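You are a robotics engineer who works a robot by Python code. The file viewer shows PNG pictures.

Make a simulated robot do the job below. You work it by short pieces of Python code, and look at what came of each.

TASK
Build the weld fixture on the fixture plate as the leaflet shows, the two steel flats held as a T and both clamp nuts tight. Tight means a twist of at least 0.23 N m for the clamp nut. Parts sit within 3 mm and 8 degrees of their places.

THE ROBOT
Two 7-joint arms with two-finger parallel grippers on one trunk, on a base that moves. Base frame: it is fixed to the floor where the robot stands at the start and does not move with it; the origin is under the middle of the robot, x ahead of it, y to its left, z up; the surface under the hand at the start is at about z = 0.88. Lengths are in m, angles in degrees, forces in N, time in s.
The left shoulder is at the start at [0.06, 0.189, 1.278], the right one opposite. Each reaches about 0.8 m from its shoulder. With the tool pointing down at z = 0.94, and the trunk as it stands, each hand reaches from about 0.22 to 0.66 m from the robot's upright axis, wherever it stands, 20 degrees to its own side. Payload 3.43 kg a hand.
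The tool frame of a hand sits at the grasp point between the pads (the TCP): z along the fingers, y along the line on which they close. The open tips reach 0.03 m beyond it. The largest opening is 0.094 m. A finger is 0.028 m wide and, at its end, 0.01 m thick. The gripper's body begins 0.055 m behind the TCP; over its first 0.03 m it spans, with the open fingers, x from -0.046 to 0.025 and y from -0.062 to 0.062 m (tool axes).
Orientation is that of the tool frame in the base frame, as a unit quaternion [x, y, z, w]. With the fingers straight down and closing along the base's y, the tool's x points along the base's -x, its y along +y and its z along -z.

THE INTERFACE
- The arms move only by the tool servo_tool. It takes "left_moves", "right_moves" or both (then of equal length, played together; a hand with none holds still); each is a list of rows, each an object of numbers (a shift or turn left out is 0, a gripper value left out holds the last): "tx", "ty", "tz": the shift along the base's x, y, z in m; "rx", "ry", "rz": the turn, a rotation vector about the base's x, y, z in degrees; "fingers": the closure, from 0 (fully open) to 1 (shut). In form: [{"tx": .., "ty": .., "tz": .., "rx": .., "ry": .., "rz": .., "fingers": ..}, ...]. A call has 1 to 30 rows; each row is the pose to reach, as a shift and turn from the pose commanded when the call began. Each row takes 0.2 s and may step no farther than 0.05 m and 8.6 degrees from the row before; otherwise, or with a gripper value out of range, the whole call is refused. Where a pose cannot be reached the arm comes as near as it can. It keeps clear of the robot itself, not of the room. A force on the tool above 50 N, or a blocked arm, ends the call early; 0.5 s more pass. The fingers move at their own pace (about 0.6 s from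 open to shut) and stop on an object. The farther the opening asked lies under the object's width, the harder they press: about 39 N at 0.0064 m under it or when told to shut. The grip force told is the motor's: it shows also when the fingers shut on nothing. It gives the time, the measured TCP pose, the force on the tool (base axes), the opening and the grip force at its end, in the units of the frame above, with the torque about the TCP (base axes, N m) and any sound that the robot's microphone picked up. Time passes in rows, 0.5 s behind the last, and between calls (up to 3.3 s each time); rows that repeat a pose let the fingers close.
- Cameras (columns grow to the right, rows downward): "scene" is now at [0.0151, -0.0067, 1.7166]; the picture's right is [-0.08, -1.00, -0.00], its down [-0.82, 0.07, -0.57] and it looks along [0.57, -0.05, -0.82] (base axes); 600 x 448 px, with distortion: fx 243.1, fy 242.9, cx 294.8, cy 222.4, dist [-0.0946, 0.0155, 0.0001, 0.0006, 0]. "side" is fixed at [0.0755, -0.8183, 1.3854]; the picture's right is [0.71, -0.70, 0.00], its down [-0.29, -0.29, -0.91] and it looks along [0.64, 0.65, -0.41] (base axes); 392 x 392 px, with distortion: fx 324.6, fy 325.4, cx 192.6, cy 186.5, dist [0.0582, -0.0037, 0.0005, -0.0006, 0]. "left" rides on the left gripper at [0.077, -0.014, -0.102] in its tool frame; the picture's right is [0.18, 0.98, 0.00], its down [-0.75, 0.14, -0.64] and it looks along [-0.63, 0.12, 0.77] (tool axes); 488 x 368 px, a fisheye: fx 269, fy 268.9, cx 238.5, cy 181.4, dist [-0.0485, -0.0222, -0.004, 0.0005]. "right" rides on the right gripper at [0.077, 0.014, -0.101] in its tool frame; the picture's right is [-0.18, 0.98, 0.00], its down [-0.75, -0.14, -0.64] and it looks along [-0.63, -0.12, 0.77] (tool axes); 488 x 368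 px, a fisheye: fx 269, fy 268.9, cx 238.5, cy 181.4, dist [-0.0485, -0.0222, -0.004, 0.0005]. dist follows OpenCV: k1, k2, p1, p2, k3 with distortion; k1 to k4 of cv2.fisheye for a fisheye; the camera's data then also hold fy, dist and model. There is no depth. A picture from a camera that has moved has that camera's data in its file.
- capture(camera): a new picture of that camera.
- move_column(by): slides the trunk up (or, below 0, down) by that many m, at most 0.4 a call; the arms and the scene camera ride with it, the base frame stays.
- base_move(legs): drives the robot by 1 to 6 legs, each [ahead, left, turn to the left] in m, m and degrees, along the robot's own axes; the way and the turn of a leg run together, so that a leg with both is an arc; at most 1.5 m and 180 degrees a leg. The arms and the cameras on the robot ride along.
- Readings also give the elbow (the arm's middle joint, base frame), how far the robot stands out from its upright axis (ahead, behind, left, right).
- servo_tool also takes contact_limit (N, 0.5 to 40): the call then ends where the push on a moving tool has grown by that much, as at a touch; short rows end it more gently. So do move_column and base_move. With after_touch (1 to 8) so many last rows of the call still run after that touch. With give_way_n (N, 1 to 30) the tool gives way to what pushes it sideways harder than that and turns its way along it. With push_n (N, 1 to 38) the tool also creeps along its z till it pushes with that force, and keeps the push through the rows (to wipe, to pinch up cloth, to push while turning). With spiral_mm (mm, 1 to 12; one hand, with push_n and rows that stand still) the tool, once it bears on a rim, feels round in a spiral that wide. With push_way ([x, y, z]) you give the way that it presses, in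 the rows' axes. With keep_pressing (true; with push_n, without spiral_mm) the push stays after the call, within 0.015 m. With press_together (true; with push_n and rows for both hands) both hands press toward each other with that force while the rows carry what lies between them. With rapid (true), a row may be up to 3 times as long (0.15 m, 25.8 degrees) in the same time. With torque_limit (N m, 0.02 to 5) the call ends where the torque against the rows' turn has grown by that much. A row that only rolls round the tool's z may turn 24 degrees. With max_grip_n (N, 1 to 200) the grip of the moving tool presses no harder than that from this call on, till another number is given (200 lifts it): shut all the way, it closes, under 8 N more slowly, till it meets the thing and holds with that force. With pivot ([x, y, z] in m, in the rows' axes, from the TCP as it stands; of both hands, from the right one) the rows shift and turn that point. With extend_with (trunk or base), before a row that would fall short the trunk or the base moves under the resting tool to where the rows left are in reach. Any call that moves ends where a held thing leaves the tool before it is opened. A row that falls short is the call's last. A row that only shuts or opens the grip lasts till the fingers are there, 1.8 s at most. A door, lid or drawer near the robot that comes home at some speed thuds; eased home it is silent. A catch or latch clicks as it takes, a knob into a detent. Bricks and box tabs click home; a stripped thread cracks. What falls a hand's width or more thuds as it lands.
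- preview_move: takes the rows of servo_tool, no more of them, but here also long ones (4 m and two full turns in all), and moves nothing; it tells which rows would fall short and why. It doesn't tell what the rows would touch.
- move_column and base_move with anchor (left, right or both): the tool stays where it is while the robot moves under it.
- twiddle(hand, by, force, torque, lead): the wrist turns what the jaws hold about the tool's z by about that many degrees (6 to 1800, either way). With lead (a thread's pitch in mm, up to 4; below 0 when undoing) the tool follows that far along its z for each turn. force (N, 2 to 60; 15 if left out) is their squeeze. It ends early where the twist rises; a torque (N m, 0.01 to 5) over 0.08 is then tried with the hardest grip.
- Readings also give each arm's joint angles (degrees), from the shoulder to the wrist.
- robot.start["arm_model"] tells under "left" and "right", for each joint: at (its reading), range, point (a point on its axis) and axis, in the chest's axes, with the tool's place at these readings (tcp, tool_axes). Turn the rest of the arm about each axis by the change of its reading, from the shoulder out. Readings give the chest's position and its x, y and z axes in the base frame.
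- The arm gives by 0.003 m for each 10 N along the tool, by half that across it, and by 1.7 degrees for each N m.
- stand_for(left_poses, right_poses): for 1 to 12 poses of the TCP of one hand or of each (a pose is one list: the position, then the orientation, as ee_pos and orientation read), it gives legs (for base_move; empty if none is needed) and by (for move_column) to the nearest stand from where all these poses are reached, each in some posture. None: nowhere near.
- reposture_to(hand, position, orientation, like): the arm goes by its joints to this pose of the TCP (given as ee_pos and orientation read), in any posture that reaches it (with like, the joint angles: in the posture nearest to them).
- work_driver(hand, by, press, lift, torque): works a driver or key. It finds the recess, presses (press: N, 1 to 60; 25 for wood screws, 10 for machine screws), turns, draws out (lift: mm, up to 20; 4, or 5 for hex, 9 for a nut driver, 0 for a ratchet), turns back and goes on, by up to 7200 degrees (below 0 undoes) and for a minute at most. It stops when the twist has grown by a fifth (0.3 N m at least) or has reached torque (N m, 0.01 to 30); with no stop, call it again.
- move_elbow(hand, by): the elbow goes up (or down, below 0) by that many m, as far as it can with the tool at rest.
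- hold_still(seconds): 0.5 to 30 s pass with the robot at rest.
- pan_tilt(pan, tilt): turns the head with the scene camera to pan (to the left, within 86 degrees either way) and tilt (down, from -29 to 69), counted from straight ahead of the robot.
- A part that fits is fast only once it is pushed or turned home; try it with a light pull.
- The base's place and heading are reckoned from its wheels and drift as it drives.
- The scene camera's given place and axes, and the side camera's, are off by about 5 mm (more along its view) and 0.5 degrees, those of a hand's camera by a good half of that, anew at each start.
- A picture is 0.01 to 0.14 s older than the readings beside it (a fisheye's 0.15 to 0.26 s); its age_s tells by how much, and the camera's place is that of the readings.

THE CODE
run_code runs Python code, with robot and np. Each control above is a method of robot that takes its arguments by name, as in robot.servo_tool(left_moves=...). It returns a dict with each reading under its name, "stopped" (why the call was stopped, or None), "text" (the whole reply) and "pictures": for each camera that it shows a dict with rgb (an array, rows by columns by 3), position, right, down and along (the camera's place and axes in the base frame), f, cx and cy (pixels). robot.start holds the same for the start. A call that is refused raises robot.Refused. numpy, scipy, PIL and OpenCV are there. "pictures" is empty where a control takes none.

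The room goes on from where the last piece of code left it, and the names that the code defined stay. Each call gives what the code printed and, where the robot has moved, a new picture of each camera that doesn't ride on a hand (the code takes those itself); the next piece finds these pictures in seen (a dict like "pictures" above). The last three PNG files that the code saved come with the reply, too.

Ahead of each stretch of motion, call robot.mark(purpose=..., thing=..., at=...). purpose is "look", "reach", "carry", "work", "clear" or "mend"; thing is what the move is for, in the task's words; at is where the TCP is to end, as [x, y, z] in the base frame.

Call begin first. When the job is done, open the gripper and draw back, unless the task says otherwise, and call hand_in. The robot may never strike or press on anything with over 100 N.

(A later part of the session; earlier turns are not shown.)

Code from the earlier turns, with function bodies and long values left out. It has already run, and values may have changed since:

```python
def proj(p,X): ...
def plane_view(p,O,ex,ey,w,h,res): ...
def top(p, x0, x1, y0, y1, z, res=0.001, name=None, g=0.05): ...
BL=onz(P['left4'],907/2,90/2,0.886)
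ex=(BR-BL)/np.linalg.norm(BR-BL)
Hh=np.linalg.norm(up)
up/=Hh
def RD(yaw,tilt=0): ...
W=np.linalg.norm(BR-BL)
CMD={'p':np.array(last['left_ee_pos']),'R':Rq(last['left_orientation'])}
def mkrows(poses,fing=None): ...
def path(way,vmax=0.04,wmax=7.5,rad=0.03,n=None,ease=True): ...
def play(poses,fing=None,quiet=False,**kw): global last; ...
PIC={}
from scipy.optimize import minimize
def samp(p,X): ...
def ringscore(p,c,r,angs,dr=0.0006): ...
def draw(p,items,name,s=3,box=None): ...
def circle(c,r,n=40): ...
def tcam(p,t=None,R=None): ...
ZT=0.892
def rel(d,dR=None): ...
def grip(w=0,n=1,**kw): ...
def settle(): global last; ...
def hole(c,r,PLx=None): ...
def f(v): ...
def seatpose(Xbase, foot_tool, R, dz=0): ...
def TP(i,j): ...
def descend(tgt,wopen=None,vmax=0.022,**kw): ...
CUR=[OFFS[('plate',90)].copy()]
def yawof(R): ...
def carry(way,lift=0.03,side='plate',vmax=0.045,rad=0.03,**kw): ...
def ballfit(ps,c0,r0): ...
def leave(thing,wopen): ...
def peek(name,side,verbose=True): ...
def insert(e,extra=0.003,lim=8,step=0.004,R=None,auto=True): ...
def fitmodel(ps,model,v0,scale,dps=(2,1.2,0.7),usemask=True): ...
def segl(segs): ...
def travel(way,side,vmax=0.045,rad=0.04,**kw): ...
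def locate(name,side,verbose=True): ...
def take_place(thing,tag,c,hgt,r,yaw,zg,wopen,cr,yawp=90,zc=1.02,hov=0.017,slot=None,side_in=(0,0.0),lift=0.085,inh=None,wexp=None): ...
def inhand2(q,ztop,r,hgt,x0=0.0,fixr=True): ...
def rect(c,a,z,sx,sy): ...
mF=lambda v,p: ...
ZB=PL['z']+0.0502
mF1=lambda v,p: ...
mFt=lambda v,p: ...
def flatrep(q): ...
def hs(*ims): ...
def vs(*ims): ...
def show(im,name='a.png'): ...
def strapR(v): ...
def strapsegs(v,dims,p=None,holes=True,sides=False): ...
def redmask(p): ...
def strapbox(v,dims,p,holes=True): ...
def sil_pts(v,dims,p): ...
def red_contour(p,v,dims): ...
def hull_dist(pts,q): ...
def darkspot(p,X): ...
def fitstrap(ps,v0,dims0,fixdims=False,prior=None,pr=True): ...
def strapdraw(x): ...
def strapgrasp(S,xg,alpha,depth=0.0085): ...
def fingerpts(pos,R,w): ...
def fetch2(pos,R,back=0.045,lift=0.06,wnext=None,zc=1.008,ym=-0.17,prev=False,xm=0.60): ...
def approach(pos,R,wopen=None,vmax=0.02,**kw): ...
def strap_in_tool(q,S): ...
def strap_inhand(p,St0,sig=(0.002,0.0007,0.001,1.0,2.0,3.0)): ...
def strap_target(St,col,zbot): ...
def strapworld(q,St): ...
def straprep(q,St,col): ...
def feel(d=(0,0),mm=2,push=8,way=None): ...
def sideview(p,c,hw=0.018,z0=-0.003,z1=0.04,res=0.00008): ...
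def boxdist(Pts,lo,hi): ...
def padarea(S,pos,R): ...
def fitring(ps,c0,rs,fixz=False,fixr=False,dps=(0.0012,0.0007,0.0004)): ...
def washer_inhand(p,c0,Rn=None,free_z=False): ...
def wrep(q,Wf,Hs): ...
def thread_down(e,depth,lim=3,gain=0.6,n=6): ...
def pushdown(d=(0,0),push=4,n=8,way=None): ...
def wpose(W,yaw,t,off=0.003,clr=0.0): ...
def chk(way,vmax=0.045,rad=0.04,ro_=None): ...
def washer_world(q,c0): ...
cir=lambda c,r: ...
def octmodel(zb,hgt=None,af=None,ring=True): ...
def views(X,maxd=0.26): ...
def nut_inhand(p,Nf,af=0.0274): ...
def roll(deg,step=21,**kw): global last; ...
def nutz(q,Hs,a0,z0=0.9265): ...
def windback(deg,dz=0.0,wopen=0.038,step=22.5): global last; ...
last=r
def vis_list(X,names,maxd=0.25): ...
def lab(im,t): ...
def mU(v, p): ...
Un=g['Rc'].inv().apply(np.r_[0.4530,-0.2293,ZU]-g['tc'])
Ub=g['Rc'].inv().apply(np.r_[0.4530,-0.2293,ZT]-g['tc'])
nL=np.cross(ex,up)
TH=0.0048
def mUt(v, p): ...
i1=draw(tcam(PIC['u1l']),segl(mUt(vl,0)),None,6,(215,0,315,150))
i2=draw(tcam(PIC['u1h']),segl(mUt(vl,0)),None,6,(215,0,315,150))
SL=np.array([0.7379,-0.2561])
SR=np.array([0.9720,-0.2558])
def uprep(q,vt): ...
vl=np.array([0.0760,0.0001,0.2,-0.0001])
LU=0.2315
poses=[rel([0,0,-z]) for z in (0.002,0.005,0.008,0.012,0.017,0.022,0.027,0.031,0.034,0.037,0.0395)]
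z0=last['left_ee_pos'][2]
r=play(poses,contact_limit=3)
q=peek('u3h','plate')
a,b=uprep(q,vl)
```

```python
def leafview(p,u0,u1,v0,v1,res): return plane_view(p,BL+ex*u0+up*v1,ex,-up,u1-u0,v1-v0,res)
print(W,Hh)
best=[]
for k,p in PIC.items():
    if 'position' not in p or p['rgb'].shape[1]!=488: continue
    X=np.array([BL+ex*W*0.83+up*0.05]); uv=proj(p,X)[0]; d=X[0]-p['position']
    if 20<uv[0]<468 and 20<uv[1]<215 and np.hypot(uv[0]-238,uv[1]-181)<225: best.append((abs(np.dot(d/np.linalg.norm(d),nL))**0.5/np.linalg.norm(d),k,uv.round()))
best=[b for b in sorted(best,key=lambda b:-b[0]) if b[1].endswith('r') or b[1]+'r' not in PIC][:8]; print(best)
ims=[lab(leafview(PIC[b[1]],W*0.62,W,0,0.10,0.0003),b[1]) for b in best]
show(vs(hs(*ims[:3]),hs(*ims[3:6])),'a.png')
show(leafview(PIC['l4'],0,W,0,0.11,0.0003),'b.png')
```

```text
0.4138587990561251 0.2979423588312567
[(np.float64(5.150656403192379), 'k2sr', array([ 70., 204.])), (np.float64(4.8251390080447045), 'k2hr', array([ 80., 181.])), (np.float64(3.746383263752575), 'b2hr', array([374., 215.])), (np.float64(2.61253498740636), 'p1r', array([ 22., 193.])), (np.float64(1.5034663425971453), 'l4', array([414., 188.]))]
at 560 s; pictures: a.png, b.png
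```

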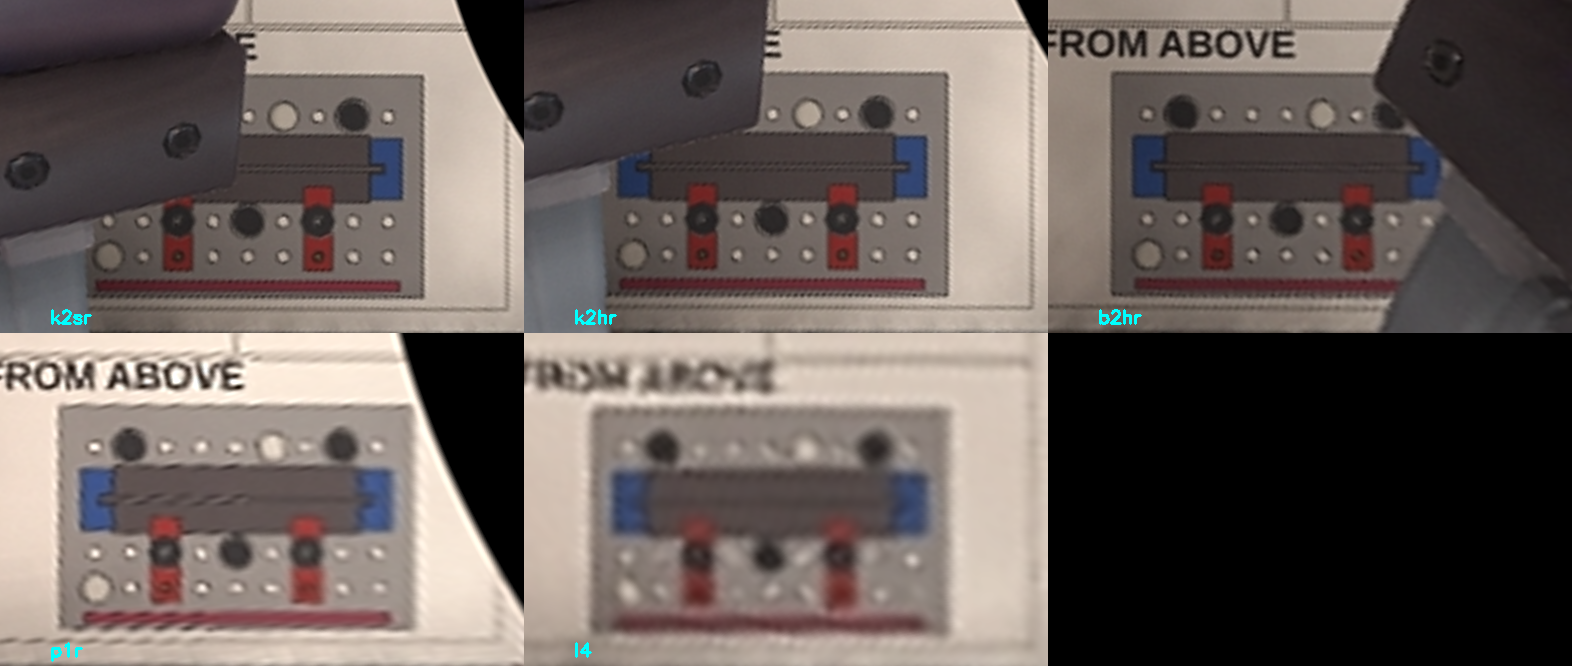

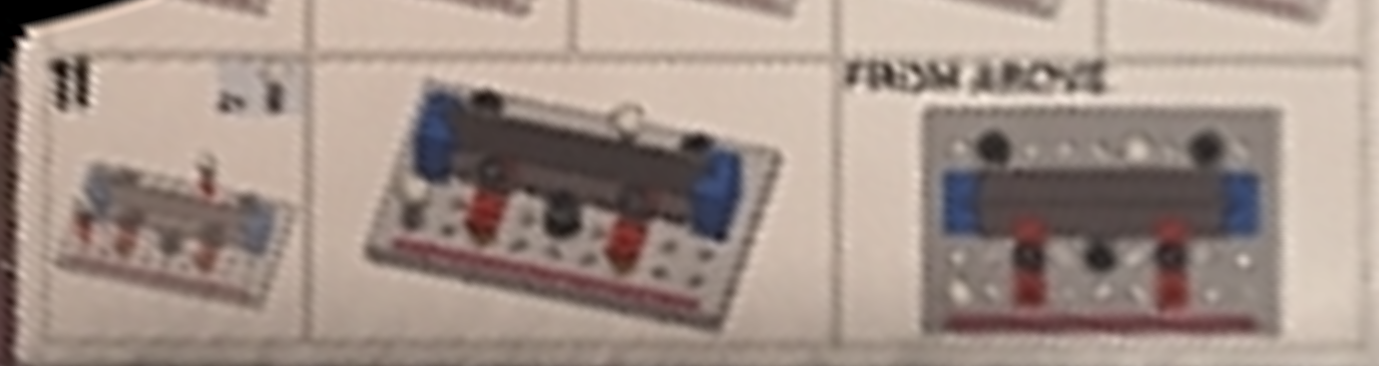

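```python
leave("upright steel flat",0.016)
pr=peek('u1rel','plate')
B2=np.array([0.428,-0.1106,0.9347]); Rb=RD(90); p0=CMD['p'].copy()
way=[(p0+[0,0,0.035],CMD['R']),(p0+[-0.025,0,0.052],RD(5)),([0.62,-0.235,1.016],RD(48)),([0.47,-0.14,1.012],RD(84)),(np.r_[B2[:2],1.004],Rb),(np.r_[B2[:2],0.985],Rb)]
poses=path(way,0.045,8,0.03); t=robot.preview_move(left_moves=mkrows(poses))['text']; print(len(poses),t)
if 'every row' in t:
    robot.mark(purpose="reach",thing="ball pin",at=[0.428,-0.1106,0.953])
    travel(way,'tray',rad=0.03,wmax=8,width=0.037,fstart=4); settle(); print(last['left_joint angles'])
    q=locate('p1b','tray')
    show(hs(draw(pr,[],None,4,(130,0,370,200)),draw(q,[],None,4,(130,0,370,200))))
```

```text
u1rel n 4 4 d [ 0.8 -0.3 -1. ] [-0.13 -0.01 -0.14] res 0.35 TCP [ 0.8157 -0.2551  0.9649] map-read [ 2.1 -0.1 -3. ] z [-0.003  0.001 -1.   ]
15 every row is in reach
t 565.0 pos [0.4252, -0.1131, 0.9875] yaw 89.8 z [ 0.  0. -1.] F [-0.4, 0.1, 0.2] M [0.01, 0.0, 0.0] w 0.0366 g 0.1 stop None
  >> left joints allow a turn about the tool's z of: [150.0, -180.0]
[103.6, 35.9, 34.4, 85.5, 0.0, 24.2, -14.0]
p1b n 0 13 d [ 3.2 -2.5  1.1] [ 0.1  -0.05 -0.02] res 0.11 TCP [ 0.4277 -0.112   0.9854] map-read [ 2.5  0.9 -2.1] z [-0.001  0.003 -1.   ]
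at 566 s; pictures: scene, side, a.png
```

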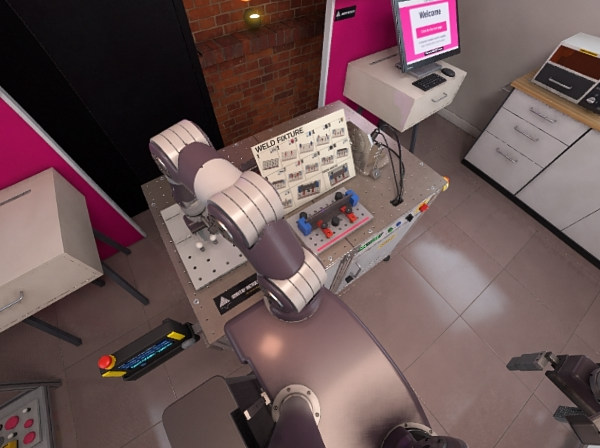

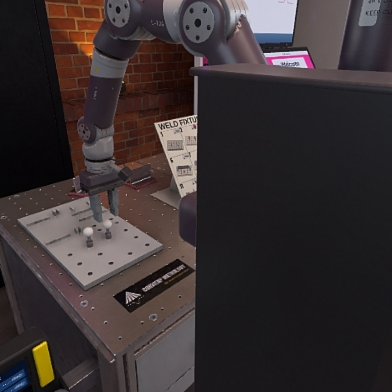

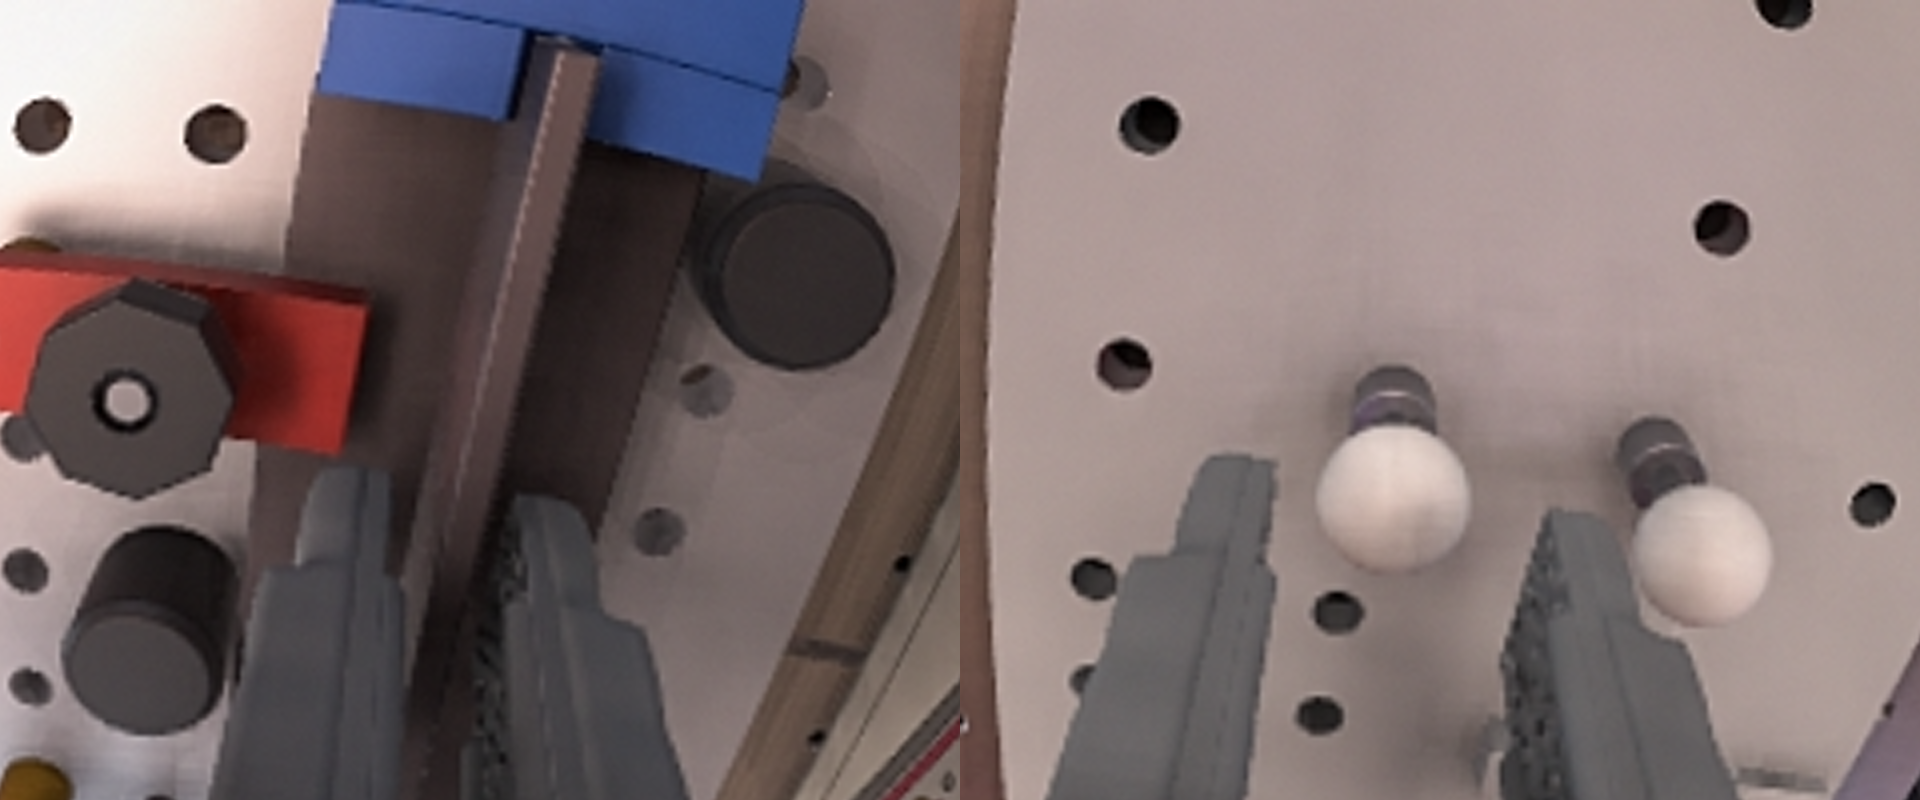

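```python
def ball1(p,c0,r=0.0126,fixz=True):
    c0=np.array(c0,float)
    def sc(v,dr):
        c=c0+np.r_[v,0]*1e-3; d=p['position']-c; L=np.linalg.norm(d); d/=L; e1=np.cross(d,[0,0,1.]); e1/=np.linalg.norm(e1); e2=np.cross(d,e1)
        an=np.linspace(0,2*np.pi,48,endpoint=False); u=np.cos(an)[:,None]*e1+np.sin(an)[:,None]*e2; rr=r/np.sqrt(1-(r/L)**2)
        return -np.mean(np.sqrt(np.linalg.norm(samp(p,c+u*(rr-dr))-samp(p,c+u*(rr+dr)),axis=1)))
    v=np.zeros(2)
    for dr in (0.002,0.001,0.0006): v=minimize(sc,v,args=(dr,),method='Nelder-Mead',options=dict(initial_simplex=v+np.vstack([np.zeros(2),np.eye(2)]),xatol=0.02,fatol=1e-3)).x
    return c0+np.r_[v,0]*1e-3
b1,r1=ballfit([q,PIC['u1r'],PIC['w1r']],[0.374,-0.1107,0.9347],0.0124); b2,r2=ballfit([q,PIC['w1r']],B2,0.0124); print(b1.round(4),r1,b2.round(4),r2,TP(1,2),TP(2,2))
c=ball1(q,b2); print(c.round(4))
tgt=(np.r_[c[0],c[1]-0.0005,c[2]+0.017],Rb)
r=descend(tgt,contact_limit=3)
if r['stopped']: CMD['p']=CMD['p']+CUR[0]
settle(); g=locate('p1c','tray'); c2=ball1(g,c); print(c2.round(4),'in tool',g['Rc'].inv().apply(c2-g['tc']).round(4))
show(hs(sideview(PIC['u1ar'],np.r_[b1[:2],ZT],0.02,-0.012,0.06,0.00009),draw(g,[circle(np.r_[TP(2,2)[:2],ZT],0.0075)],None,5,(160,40,320,200))))
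```

```text
[ 0.3741 -0.1118  0.9345] 0.011758743602494492 [ 0.428  -0.1109  0.9346] 0.012275356323982337 [ 0.3742 -0.1109  0.892 ] [ 0.4281 -0.1109  0.892 ]
[ 0.428  -0.1108  0.9346]
t 567.3 pos [0.4252, -0.1135, 0.956] yaw 89.8 z [-0.001 -0.001 -1.   ] F [-0.1, 0.1, 0.3] M [0.01, 0.0, -0.01] w 0.0366 g 0.1 stop None
  >> left joints allow a turn about the tool's z of: [150.0, -180.0]
p1c n 0 12 d [ 3.3 -3.3  1.1] [ 0.09  0.14 -0.1 ] res 0.13 TCP [ 0.4282 -0.1127  0.9533] map-read [ 3.   0.7 -2.8] z [-0.002  0.002 -1.   ]
[ 0.4276 -0.1104  0.9346] in tool [-0.0022  0.0005  0.0187]
at 568 s; pictures: scene, side, a.png
```

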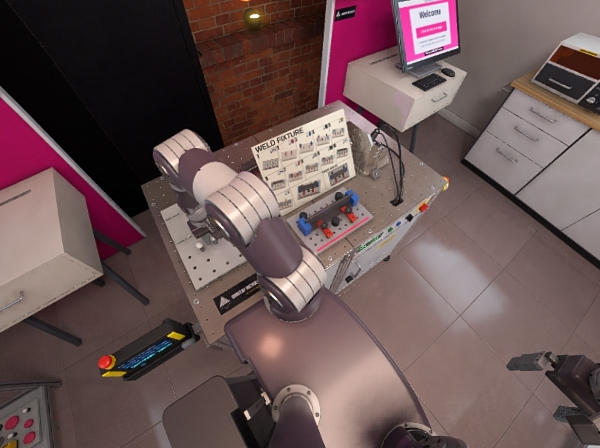

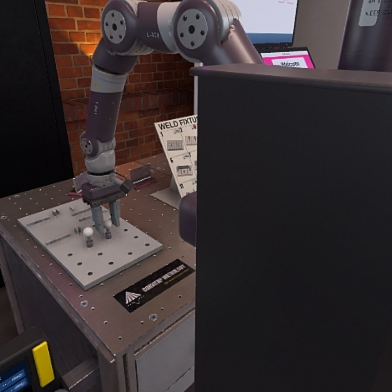

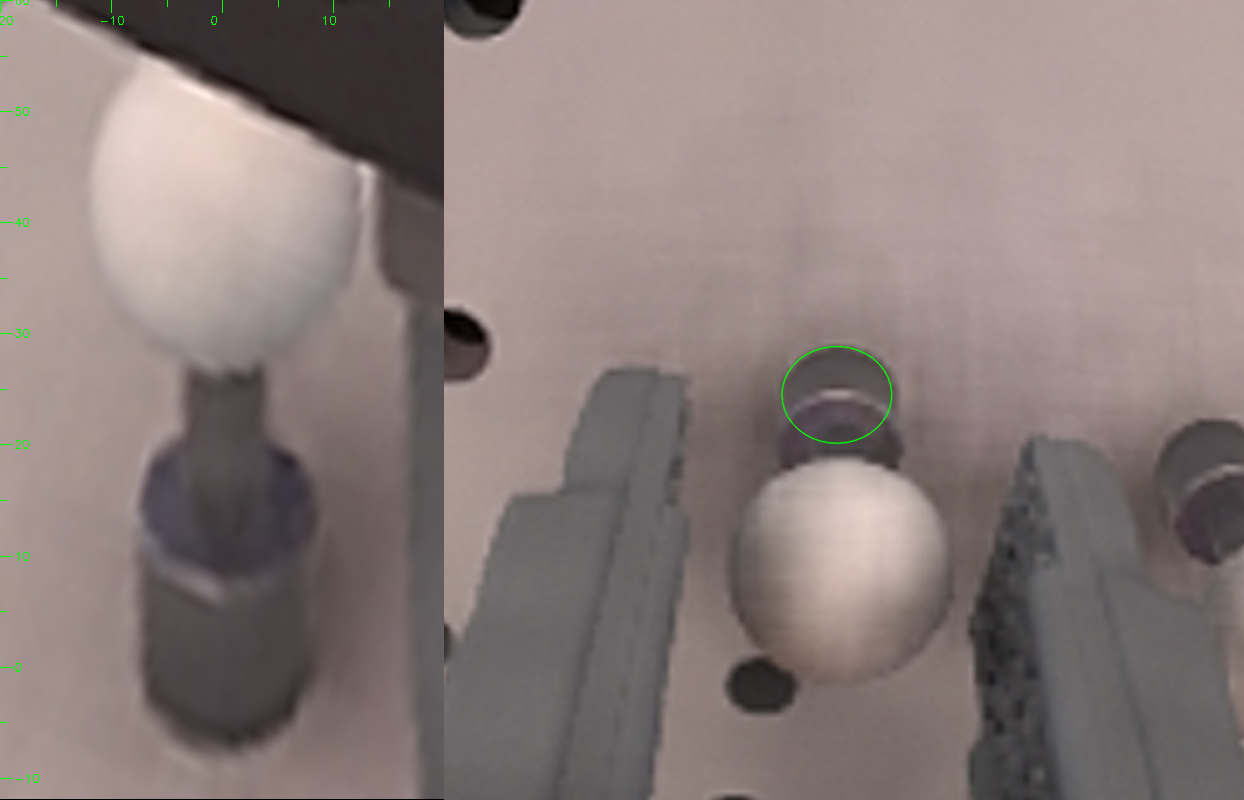

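```python
def pin_inhand(p,F0,rc=0.0078):
    c=tcam(p); near=np.linspace(-1.35,1.35,22)
    def sc(v,dr):
        P0=np.array(F0)+[v[0]*1e-3,v[1]*1e-3,0]; s=ringscore(c,P0,rc,near,dr)
        P1=np.array(F0)+[v[0]*0.67e-3,v[1]*0.67e-3,-0.014]
        return -(s+0.5*ringscore(c,P1,rc,np.r_[np.linspace(1.3,1.9,5),-np.linspace(1.3,1.9,5)],dr))
    v=np.zeros(2)
    for dr in (0.0012,0.0008,0.0005): v=minimize(sc,v,args=(dr,),method='Nelder-Mead',options=dict(initial_simplex=v+np.vstack([np.zeros(2),np.eye(2)*0.6]),xatol=0.02,fatol=1e-3)).x
    return np.array(F0)+[v[0]*1e-3,v[1]*1e-3,0]
F0=g['Rc'].inv().apply(TP(2,2)-g['tc']); Fa=pin_inhand(g,F0); print('before grip',F0.round(4),Fa.round(4))
grip(0); g2=peek('p1g','tray'); Fb=pin_inhand(g2,F0); print(Fb.round(4))
Hh5=hole(6,5); tp=seatpose(Hh5,F0*[1,0.3,1],RD(90),0.0115+0.007)
robot.mark(purpose="carry",thing="ball pin",at=[float(x) for x in tp[0]-[0,0,0.0185]])
if 0.019<last['left_gripper_width']<0.027:
    carry([([0.47,-0.14,1.03],Rb),([0.62,-0.208,1.035],Rb),([tp[0][0]-0.004,tp[0][1],1.03],Rb),tp],lift=0.065,rad=0.03); settle(); print(last['left_joint angles'])
    q=locate('p1h','plate'); Fc=pin_inhand(q,F0); print(Fc.round(4))
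    cir=lambda c,r:circle(np.array(c),r)
    show(hs(draw(tcam(q),[cir(Fc,0.0078),cir(Fc+[0,0,0.0115],0.0045)],None,6,(180,40,300,180)),draw(q,[circle(Hh5,0.005)],None,6,(180,40,300,180))))
    print('foot-hole',((q['tc']+q['Rc'].apply(Fc)-Hh5)*1000).round(1))
```

```text
before grip [-0.0017 -0.0001  0.0613] [-0.0017  0.0005  0.0613]
t 568.3 pos [0.4251, -0.1135, 0.9561] yaw 89.8 z [-0.001 -0.001 -1.   ] F [0.2, 0.0, 0.4] M [0.02, -0.03, 0.0] w 0.0227 g 39.1 stop None
  >> left joints allow a turn about the tool's z of: [150.0, -180.0]
p1g n 0 12 d [ 3.2 -3.1  1.2] [ 0.07  0.17 -0.11] res 0.12 TCP [ 0.4281 -0.1126  0.9535] map-read [ 3.   0.9 -2.6] z [-0.002  0.001 -1.   ]
[-0.0017  0.0004  0.0613]
t 572.8 pos [0.8834, -0.2052, 0.975] yaw 90.3 z [-0.001 -0.007 -1.   ] F [-0.6, 0.1, -0.8] M [0.04, 0.01, 0.03] w 0.0226 g 39.2 stop None
  >> left joints allow a turn about the tool's z of: [220.0, -120.0]
[38.7, 49.4, 26.7, 69.6, 0.5, 34.5, 50.9]
p1h n 6 12 d [ 1.5 -4.3 -1.2] [ 0.3   0.15 -0.03] res 0.19 TCP [ 0.8843 -0.2077  0.9705] map-read [ 1.2 -1.4 -3.7] z [-0.003 -0.002 -1.   ]
[-0.0021  0.0006  0.0613]
foot-hole [-1.1  5.2 14.4]
at 573 s; pictures: scene, side, a.png
```

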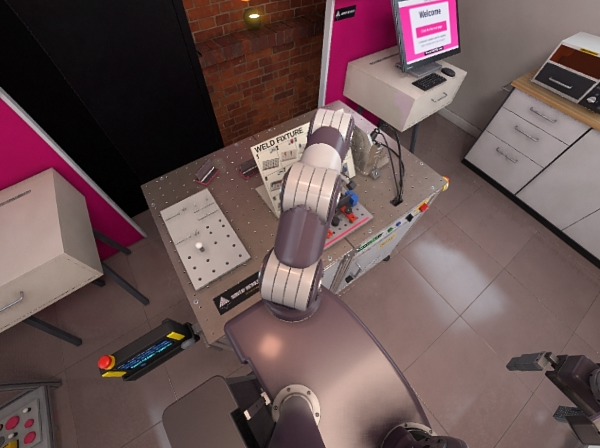

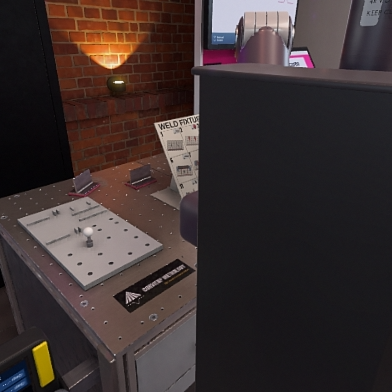

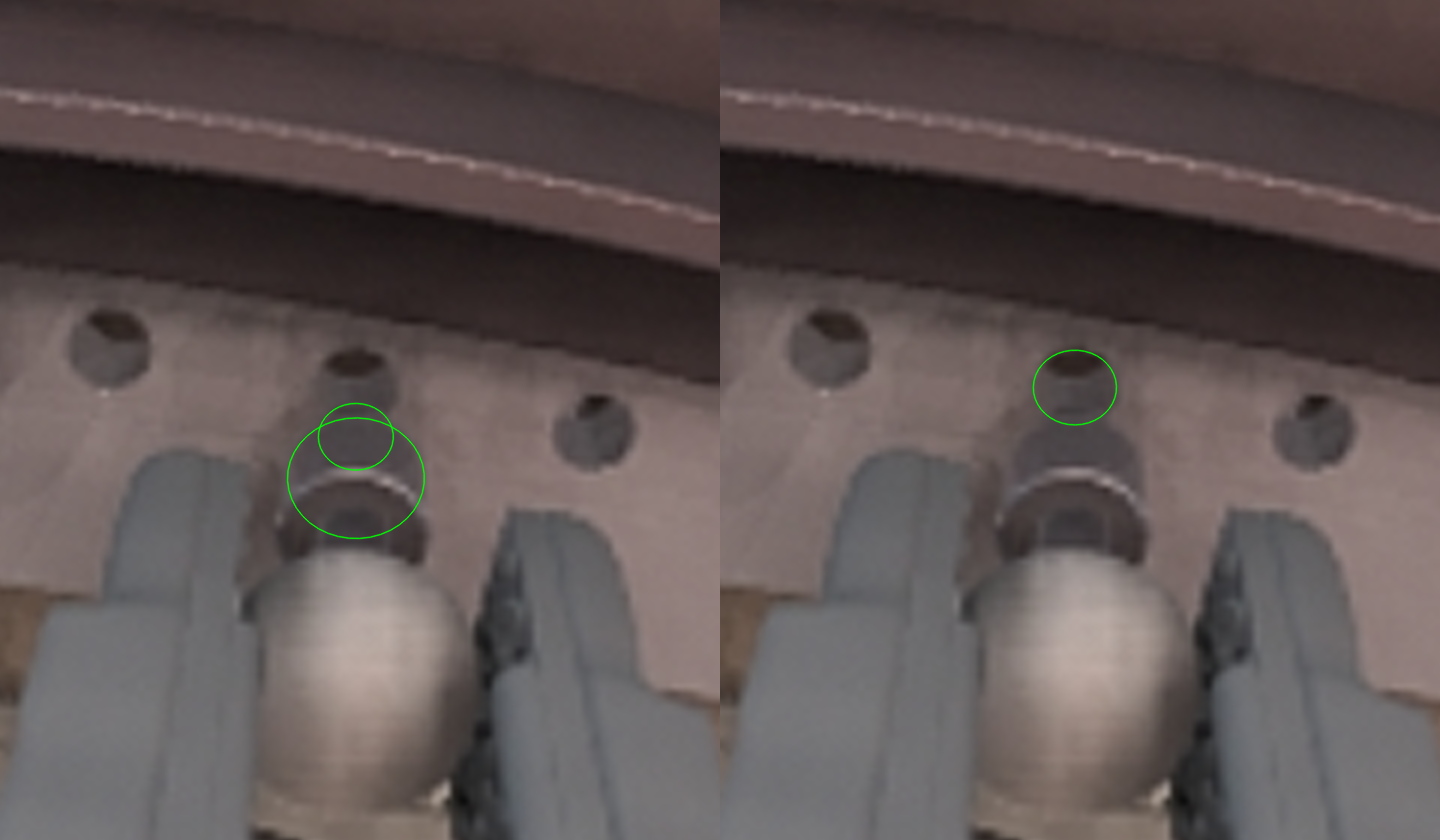

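```python
Fp=np.array([-0.0017,0.0002,0.0613])
def prep(q,F,H): 
    e=q['tc']+q['Rc'].apply(F)-H; print('foot-hole',(e*1000).round(1)); return e
e=prep(q,Fp,Hh5)
play([rel([-e[0]*0.5,-e[1]*0.5,0]),rel([-e[0]*0.8,-e[1]*0.85,0])]); settle()
q=locate('p1i','plate'); e=prep(q,Fp,Hh5); i1=draw(q,[circle(Hh5,0.005)],None,6,(180,40,300,180))
if np.linalg.norm(e[:2])<1.6e-3:
    insert(e*[0.7,0.7,1],extra=0.002,lim=3,step=0.003,auto=False)
    q=peek('p1j','plate'); e=prep(q,Fp,Hh5)
show(hs(i1,draw(q,[circle(Hh5,0.0078)],None,6,(180,40,300,180))))
```

```text
foot-hole [-0.7  4.8 14.5]
t 574.4 pos [0.8833, -0.2122, 0.9753] yaw 90.3 z [-0.001 -0.007 -1.   ] F [0.1, 0.7, -0.4] M [0.01, -0.04, 0.0] w 0.0226 g 39.1 stop None
  >> left joints allow a turn about the tool's z of: [220.0, -120.0]
p1i n 4 10 d [ 1.3 -5.5 -0.5] [ 0.33  0.12 -0.01] res 0.28 TCP [ 0.8843 -0.2131  0.9716] map-read [ 1.  -0.8 -3.7] z [-0.003 -0.002 -1.   ]
foot-hole [-0.7 -0.6 15.6]
insert: sank 4.2 of 15.6 F [0.0, 0.1, 1.1] M [-0.04, 0.07, 0.0] stopped True []
p1j n 3 9 d [ 1.4 -4.9 -1. ] [ 0.17  0.21 -0.12] res 0.31 TCP [ 0.8865 -0.2137  0.9666] map-read [ 1.4 -1.2 -4.5] z [-0.006 -0.004 -1.   ]
foot-hole [ 1.3 -1.3 10.6]
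at 576 s; pictures: scene, side, a.png
```

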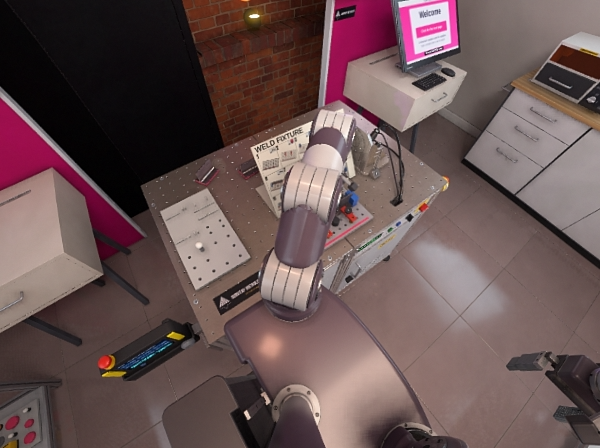

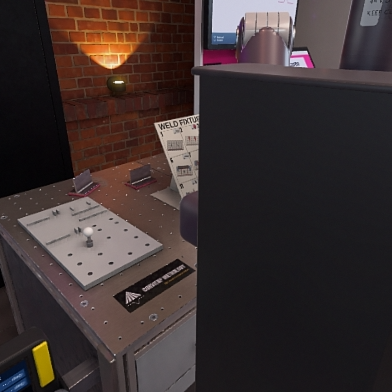

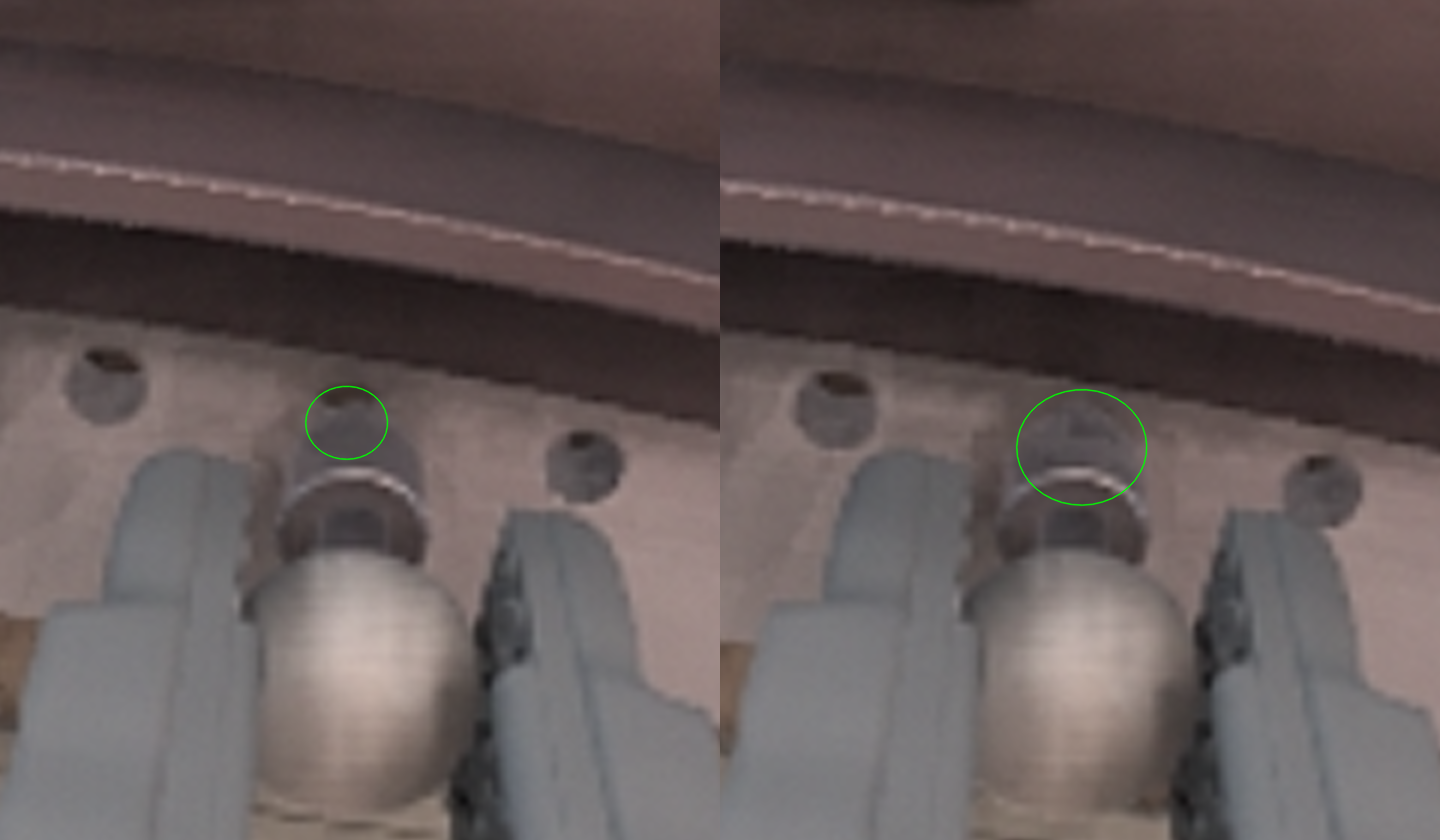

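```python
pushdown((-0.0008,0.0009),push=3,n=8)
q=peek('p1k','plate'); e=prep(q,Fp,Hh5); print(pin_inhand(q,Fp).round(4))
show(hs(draw(q,[],None,6,(180,40,300,180)),draw(q,[circle(Hh5,0.0078)],None,6,(180,40,300,180))))
```

```text
t 578.0 pos [0.8834, -0.2123, 0.9666] yaw 90.3 z [-0.001 -0.007 -1.   ] F [-0.4, -0.1, -0.2] M [0.04, 0.04, 0.04] w 0.0226 g 39.2 stop None
  >> left joints allow a turn about the tool's z of: [220.0, -120.0]
sank 4.5
p1k n 3 8 d [ 1.8 -3.  -1.4] [ 0.46  0.01 -0.05] res 0.20 TCP [ 0.8852 -0.2126  0.9628] map-read [ 1.8 -0.3 -3.8] z [-0.003 -0.001 -1.   ]
foot-hole [0.2 0.  6.8]
[-0.0015  0.0001  0.0613]
at 578 s; pictures: scene, side, a.png
```

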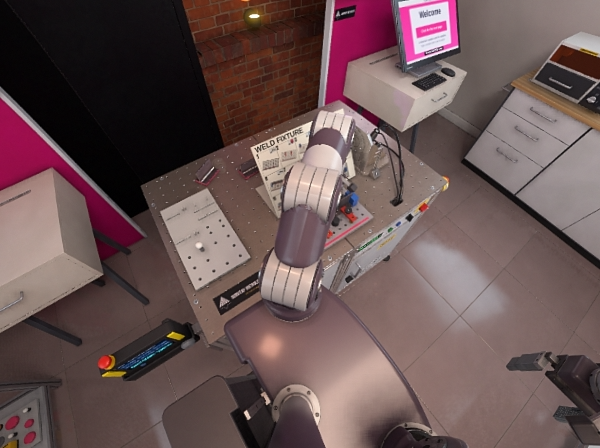

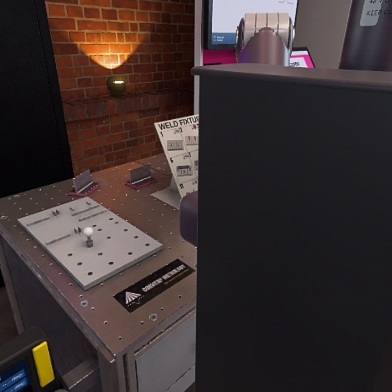

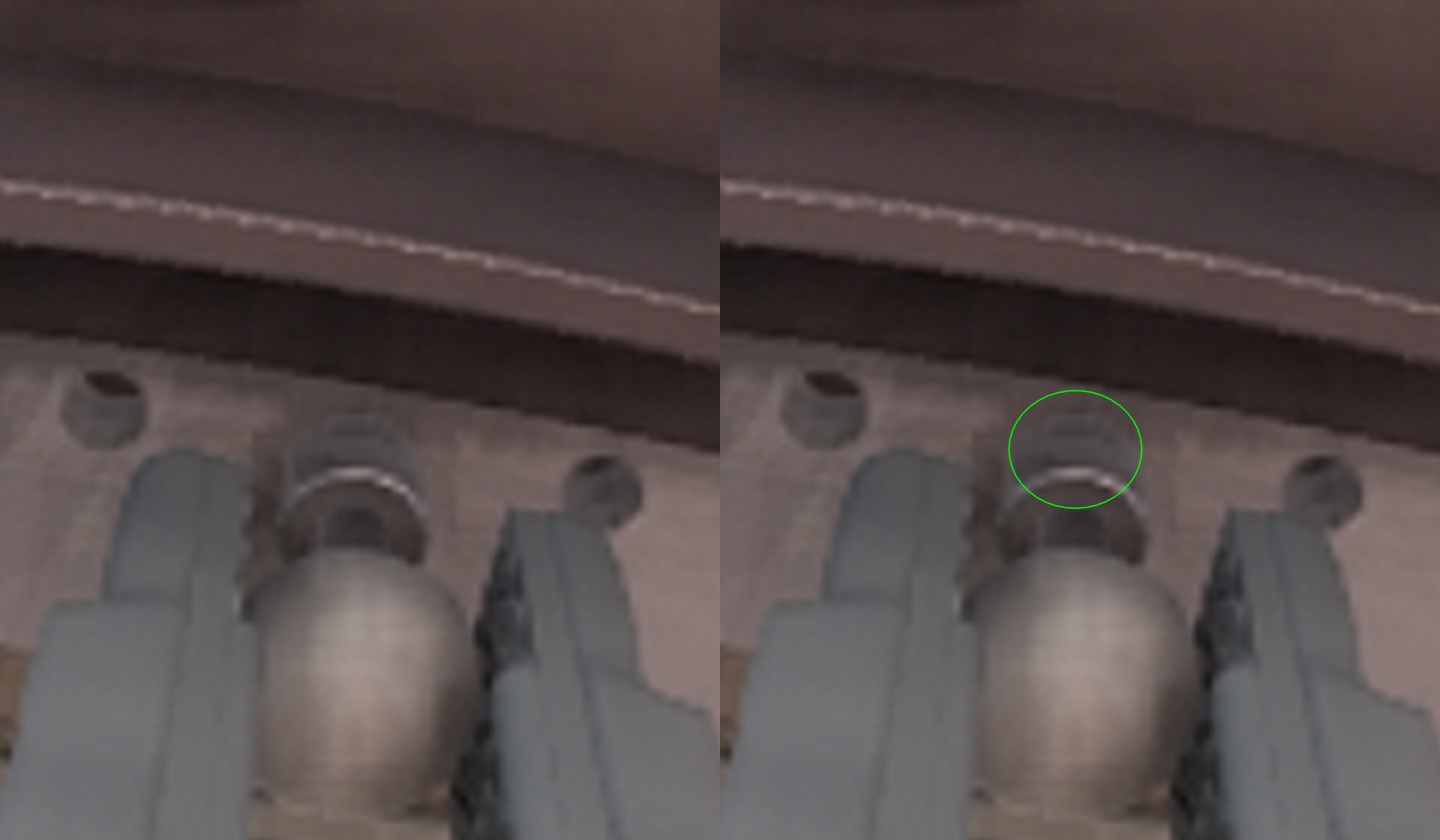

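```python
insert(e*[0,0,1],extra=0.0035,lim=6,step=0.003,auto=False)
q=peek('p1m','plate'); e=prep(q,Fp,Hh5); i1=draw(q,[circle(Hh5,0.0078)],None,6,(180,40,300,180))
if abs(e[2])<0.0015:
    leave("ball pin",0.036); p0=CMD['p'].copy()
    B1=np.r_[TP(1,2)[:2],0.9346]
    way=[(p0+[0,0,0.058],Rb),([0.62,-0.21,1.016],Rb),([0.42,-0.135,1.01],Rb),(np.r_[B1[:2],1.004],Rb),(np.r_[B1[:2],0.985],Rb)]
    robot.mark(purpose="reach",thing="second ball pin",at=[0.374,-0.111,0.953])
    travel(way,'tray',rad=0.025); settle(); print(last['left_joint angles'])
    q=locate('p2b','tray'); c=ball1(q,B1); print(c.round(4))
    i1=hs(i1,draw(q,[circle(c,0.0124)],None,6,(180,40,300,180)))
show(i1)
```

```text
insert: sank 7.3 of 6.8 F [-1.3, -0.2, 0.8] M [0.04, 0.06, -0.02] stopped True []
p1m n 3 5 d [ 1.3 -4.6 -0.5] [ 0.06  0.23 -0.07] res 0.23 TCP [ 0.8857 -0.2123  0.9548] map-read [ 1.6 -1.1 -4.5] z [-0.006 -0.005 -1.   ]
foot-hole [ 0.6  0.  -1.2]
t 584.0 pos [0.3718, -0.1104, 0.9882] yaw 90.0 z [ 0.001  0.001 -1.   ] F [0.7, 0.1, 0.5] M [-0.01, 0.01, -0.01] w 0.0367 g 0.1 stop None
  >> left joints allow a turn about the tool's z of: [150.0, -190.0]
[110.8, 38.4, 33.1, 81.4, 0.5, 27.0, -21.7]
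p2b n 0 15 d [ 2.9 -3.   1. ] [ 0.14  0.06 -0.07] res 0.17 TCP [ 0.3745 -0.1099  0.985 ] map-read [ 2.6  0.5 -3.2] z [ 0.003  0.005 -1.   ]
[ 0.3739 -0.1108  0.9346]
at 585 s; pictures: scene, side, a.png
```

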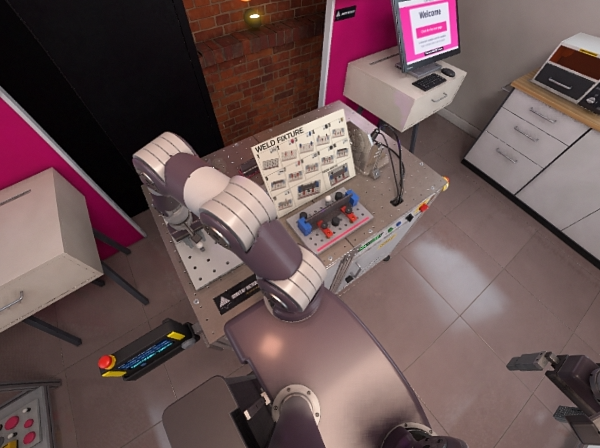

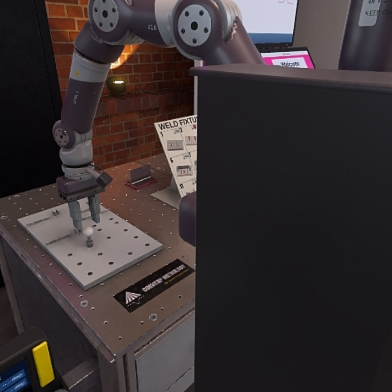

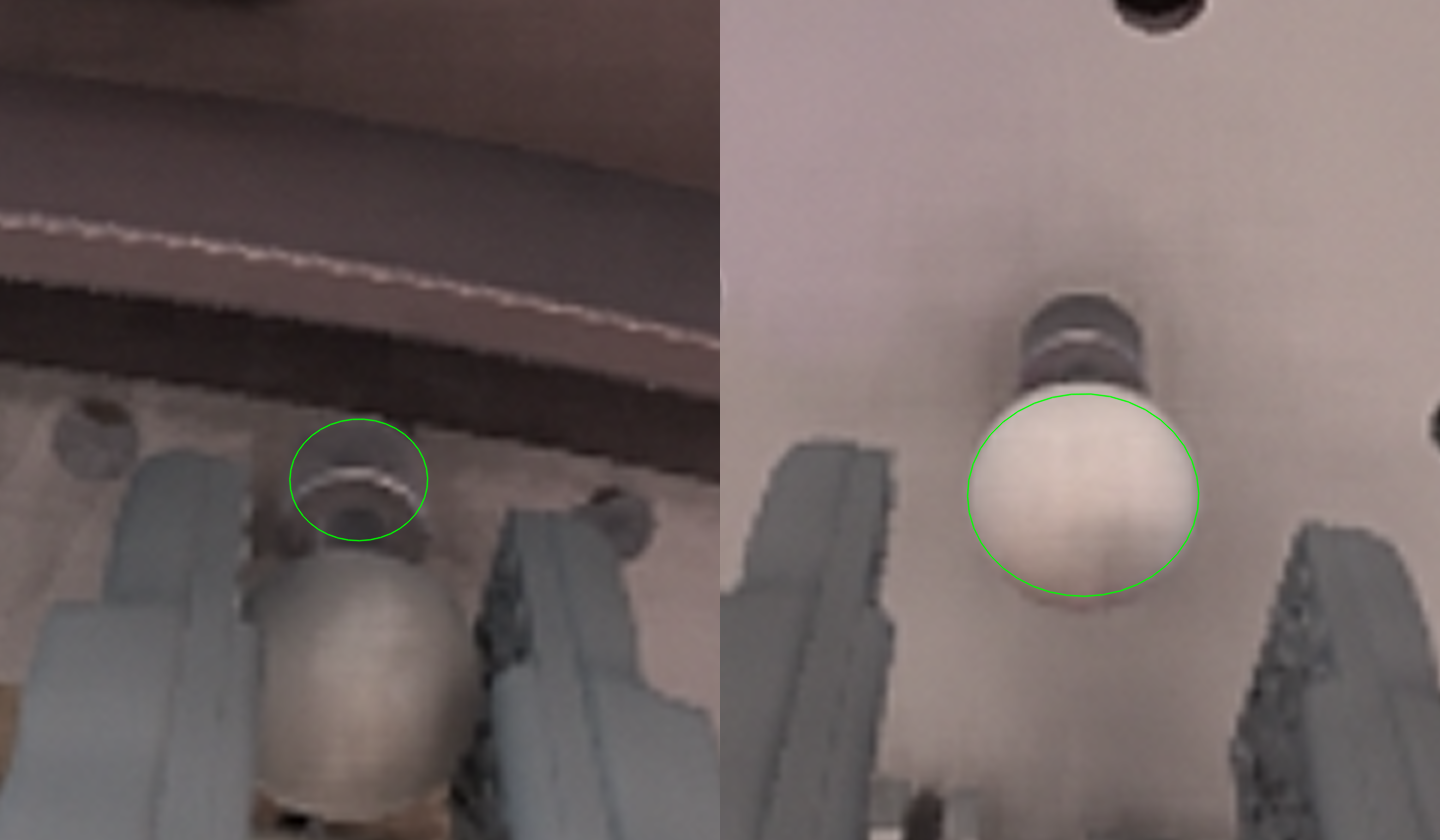

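```python
tgt=(np.r_[c[0]+0.0001,c[1],c[2]+0.0175],Rb)
r=descend(tgt,contact_limit=3)
if r['stopped']: CMD['p']=CMD['p']+CUR[0]
settle(); g=locate('p2c','tray'); c2=ball1(g,c); print(c2.round(4),'in tool',g['Rc'].inv().apply(c2-g['tc']).round(4))
F0=g['Rc'].inv().apply(TP(1,2)-g['tc']); Fa=pin_inhand(g,F0); print('before grip',F0.round(4),Fa.round(4))
H11=hole(1,1); tp=seatpose(H11,F0*[1,0,1],Rb,0.0115+0.006)
way=[(CMD['p']+[0,0,0.05],Rb),([0.45,-0.16,1.015],Rb),([0.62,-0.27,1.015],Rb),([tp[0][0]-0.004,tp[0][1],1.005],Rb),tp,(tp[0]-[0,0,0.02],Rb)]
chk(way,rad=0.03)
show(draw(g,[circle(np.r_[TP(1,2)[:2],ZT],0.0078)],None,5,(160,40,320,200)))
```

```text
t 586.2 pos [0.3718, -0.1143, 0.9541] yaw 90.0 z [ 0.003  0.    -1.   ] F [0.8, -0.2, 0.3] M [-0.01, -0.06, 0.0] w 0.0367 g 0.1 stop None
  >> left joints allow a turn about the tool's z of: [150.0, -190.0]
p2c n 0 13 d [ 1.9 -2.2 -0.8] [ 0.15  0.05 -0.06] res 0.18 TCP [ 0.3745 -0.1132  0.9516] map-read [ 2.7  1.1 -2.9] z [ 0.004  0.004 -1.   ]
[ 0.3739 -0.111   0.9346] in tool [-0.002   0.0007  0.017 ]
before grip [-0.002   0.0005  0.0596] [-0.0018  0.0008  0.0596]
[ 0.374 -0.113  0.976] [110.8  39.3  33.7  81.2   0.2  25.5 -21.5] 0.0 0.0
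[ 0.391 -0.123  1.004] [109.1  32.9  34.3  86.7  -0.1  26.  -19.4] 0.0 0.0
[ 0.428 -0.147  1.011] [104.7  26.8  37.2  94.   -0.1  21.9 -15. ] 0.0 0.0
[ 0.466 -0.17   1.015] [ 99.5  21.8  39.8 100.4  -0.2  17.9  -9.7] 0.0 0.0
[ 0.503 -0.195  1.015] [ 93.3  17.9  42.3 105.8  -0.3  13.9  -3.4] 0.0 0.0
[ 0.541 -0.219  1.015] [ 85.9  14.8  44.4 110.2  -0.4  10.6   4.2] 0.0 0.0
[ 0.579 -0.243  1.015] [ 77.2  12.4  46.  113.5  -0.7   8.   13.1] 0.0 0.0
[ 0.616 -0.267  1.015] [ 67.5  10.9  47.3 115.4  -0.9   6.4  23.1] 0.0 0.0
[ 0.655 -0.29   1.012] [ 57.1  10.9  48.1 115.2  -1.1   5.7  33.6] 0.0 0.0
[ 0.694 -0.312  1.008] [ 46.9  12.   48.2 113.5  -1.    6.2  43.7] 0.0 0.0
[ 0.729 -0.332  1.   ] [ 38.4  14.7  48.1 110.3  -0.9   6.8  52.2] 0.0 0.0
[ 0.735 -0.333  0.967] [ 37.4  20.8  50.7 105.3  -2.    3.2  54.2] 0.0 0.0
[ 0.735 -0.333  0.952] [ 37.4  23.1  52.7 102.4  -3.5   1.8  55.8] 0.0 0.0
13 every row is in reach
at 587 s; pictures: scene, side, a.png
```

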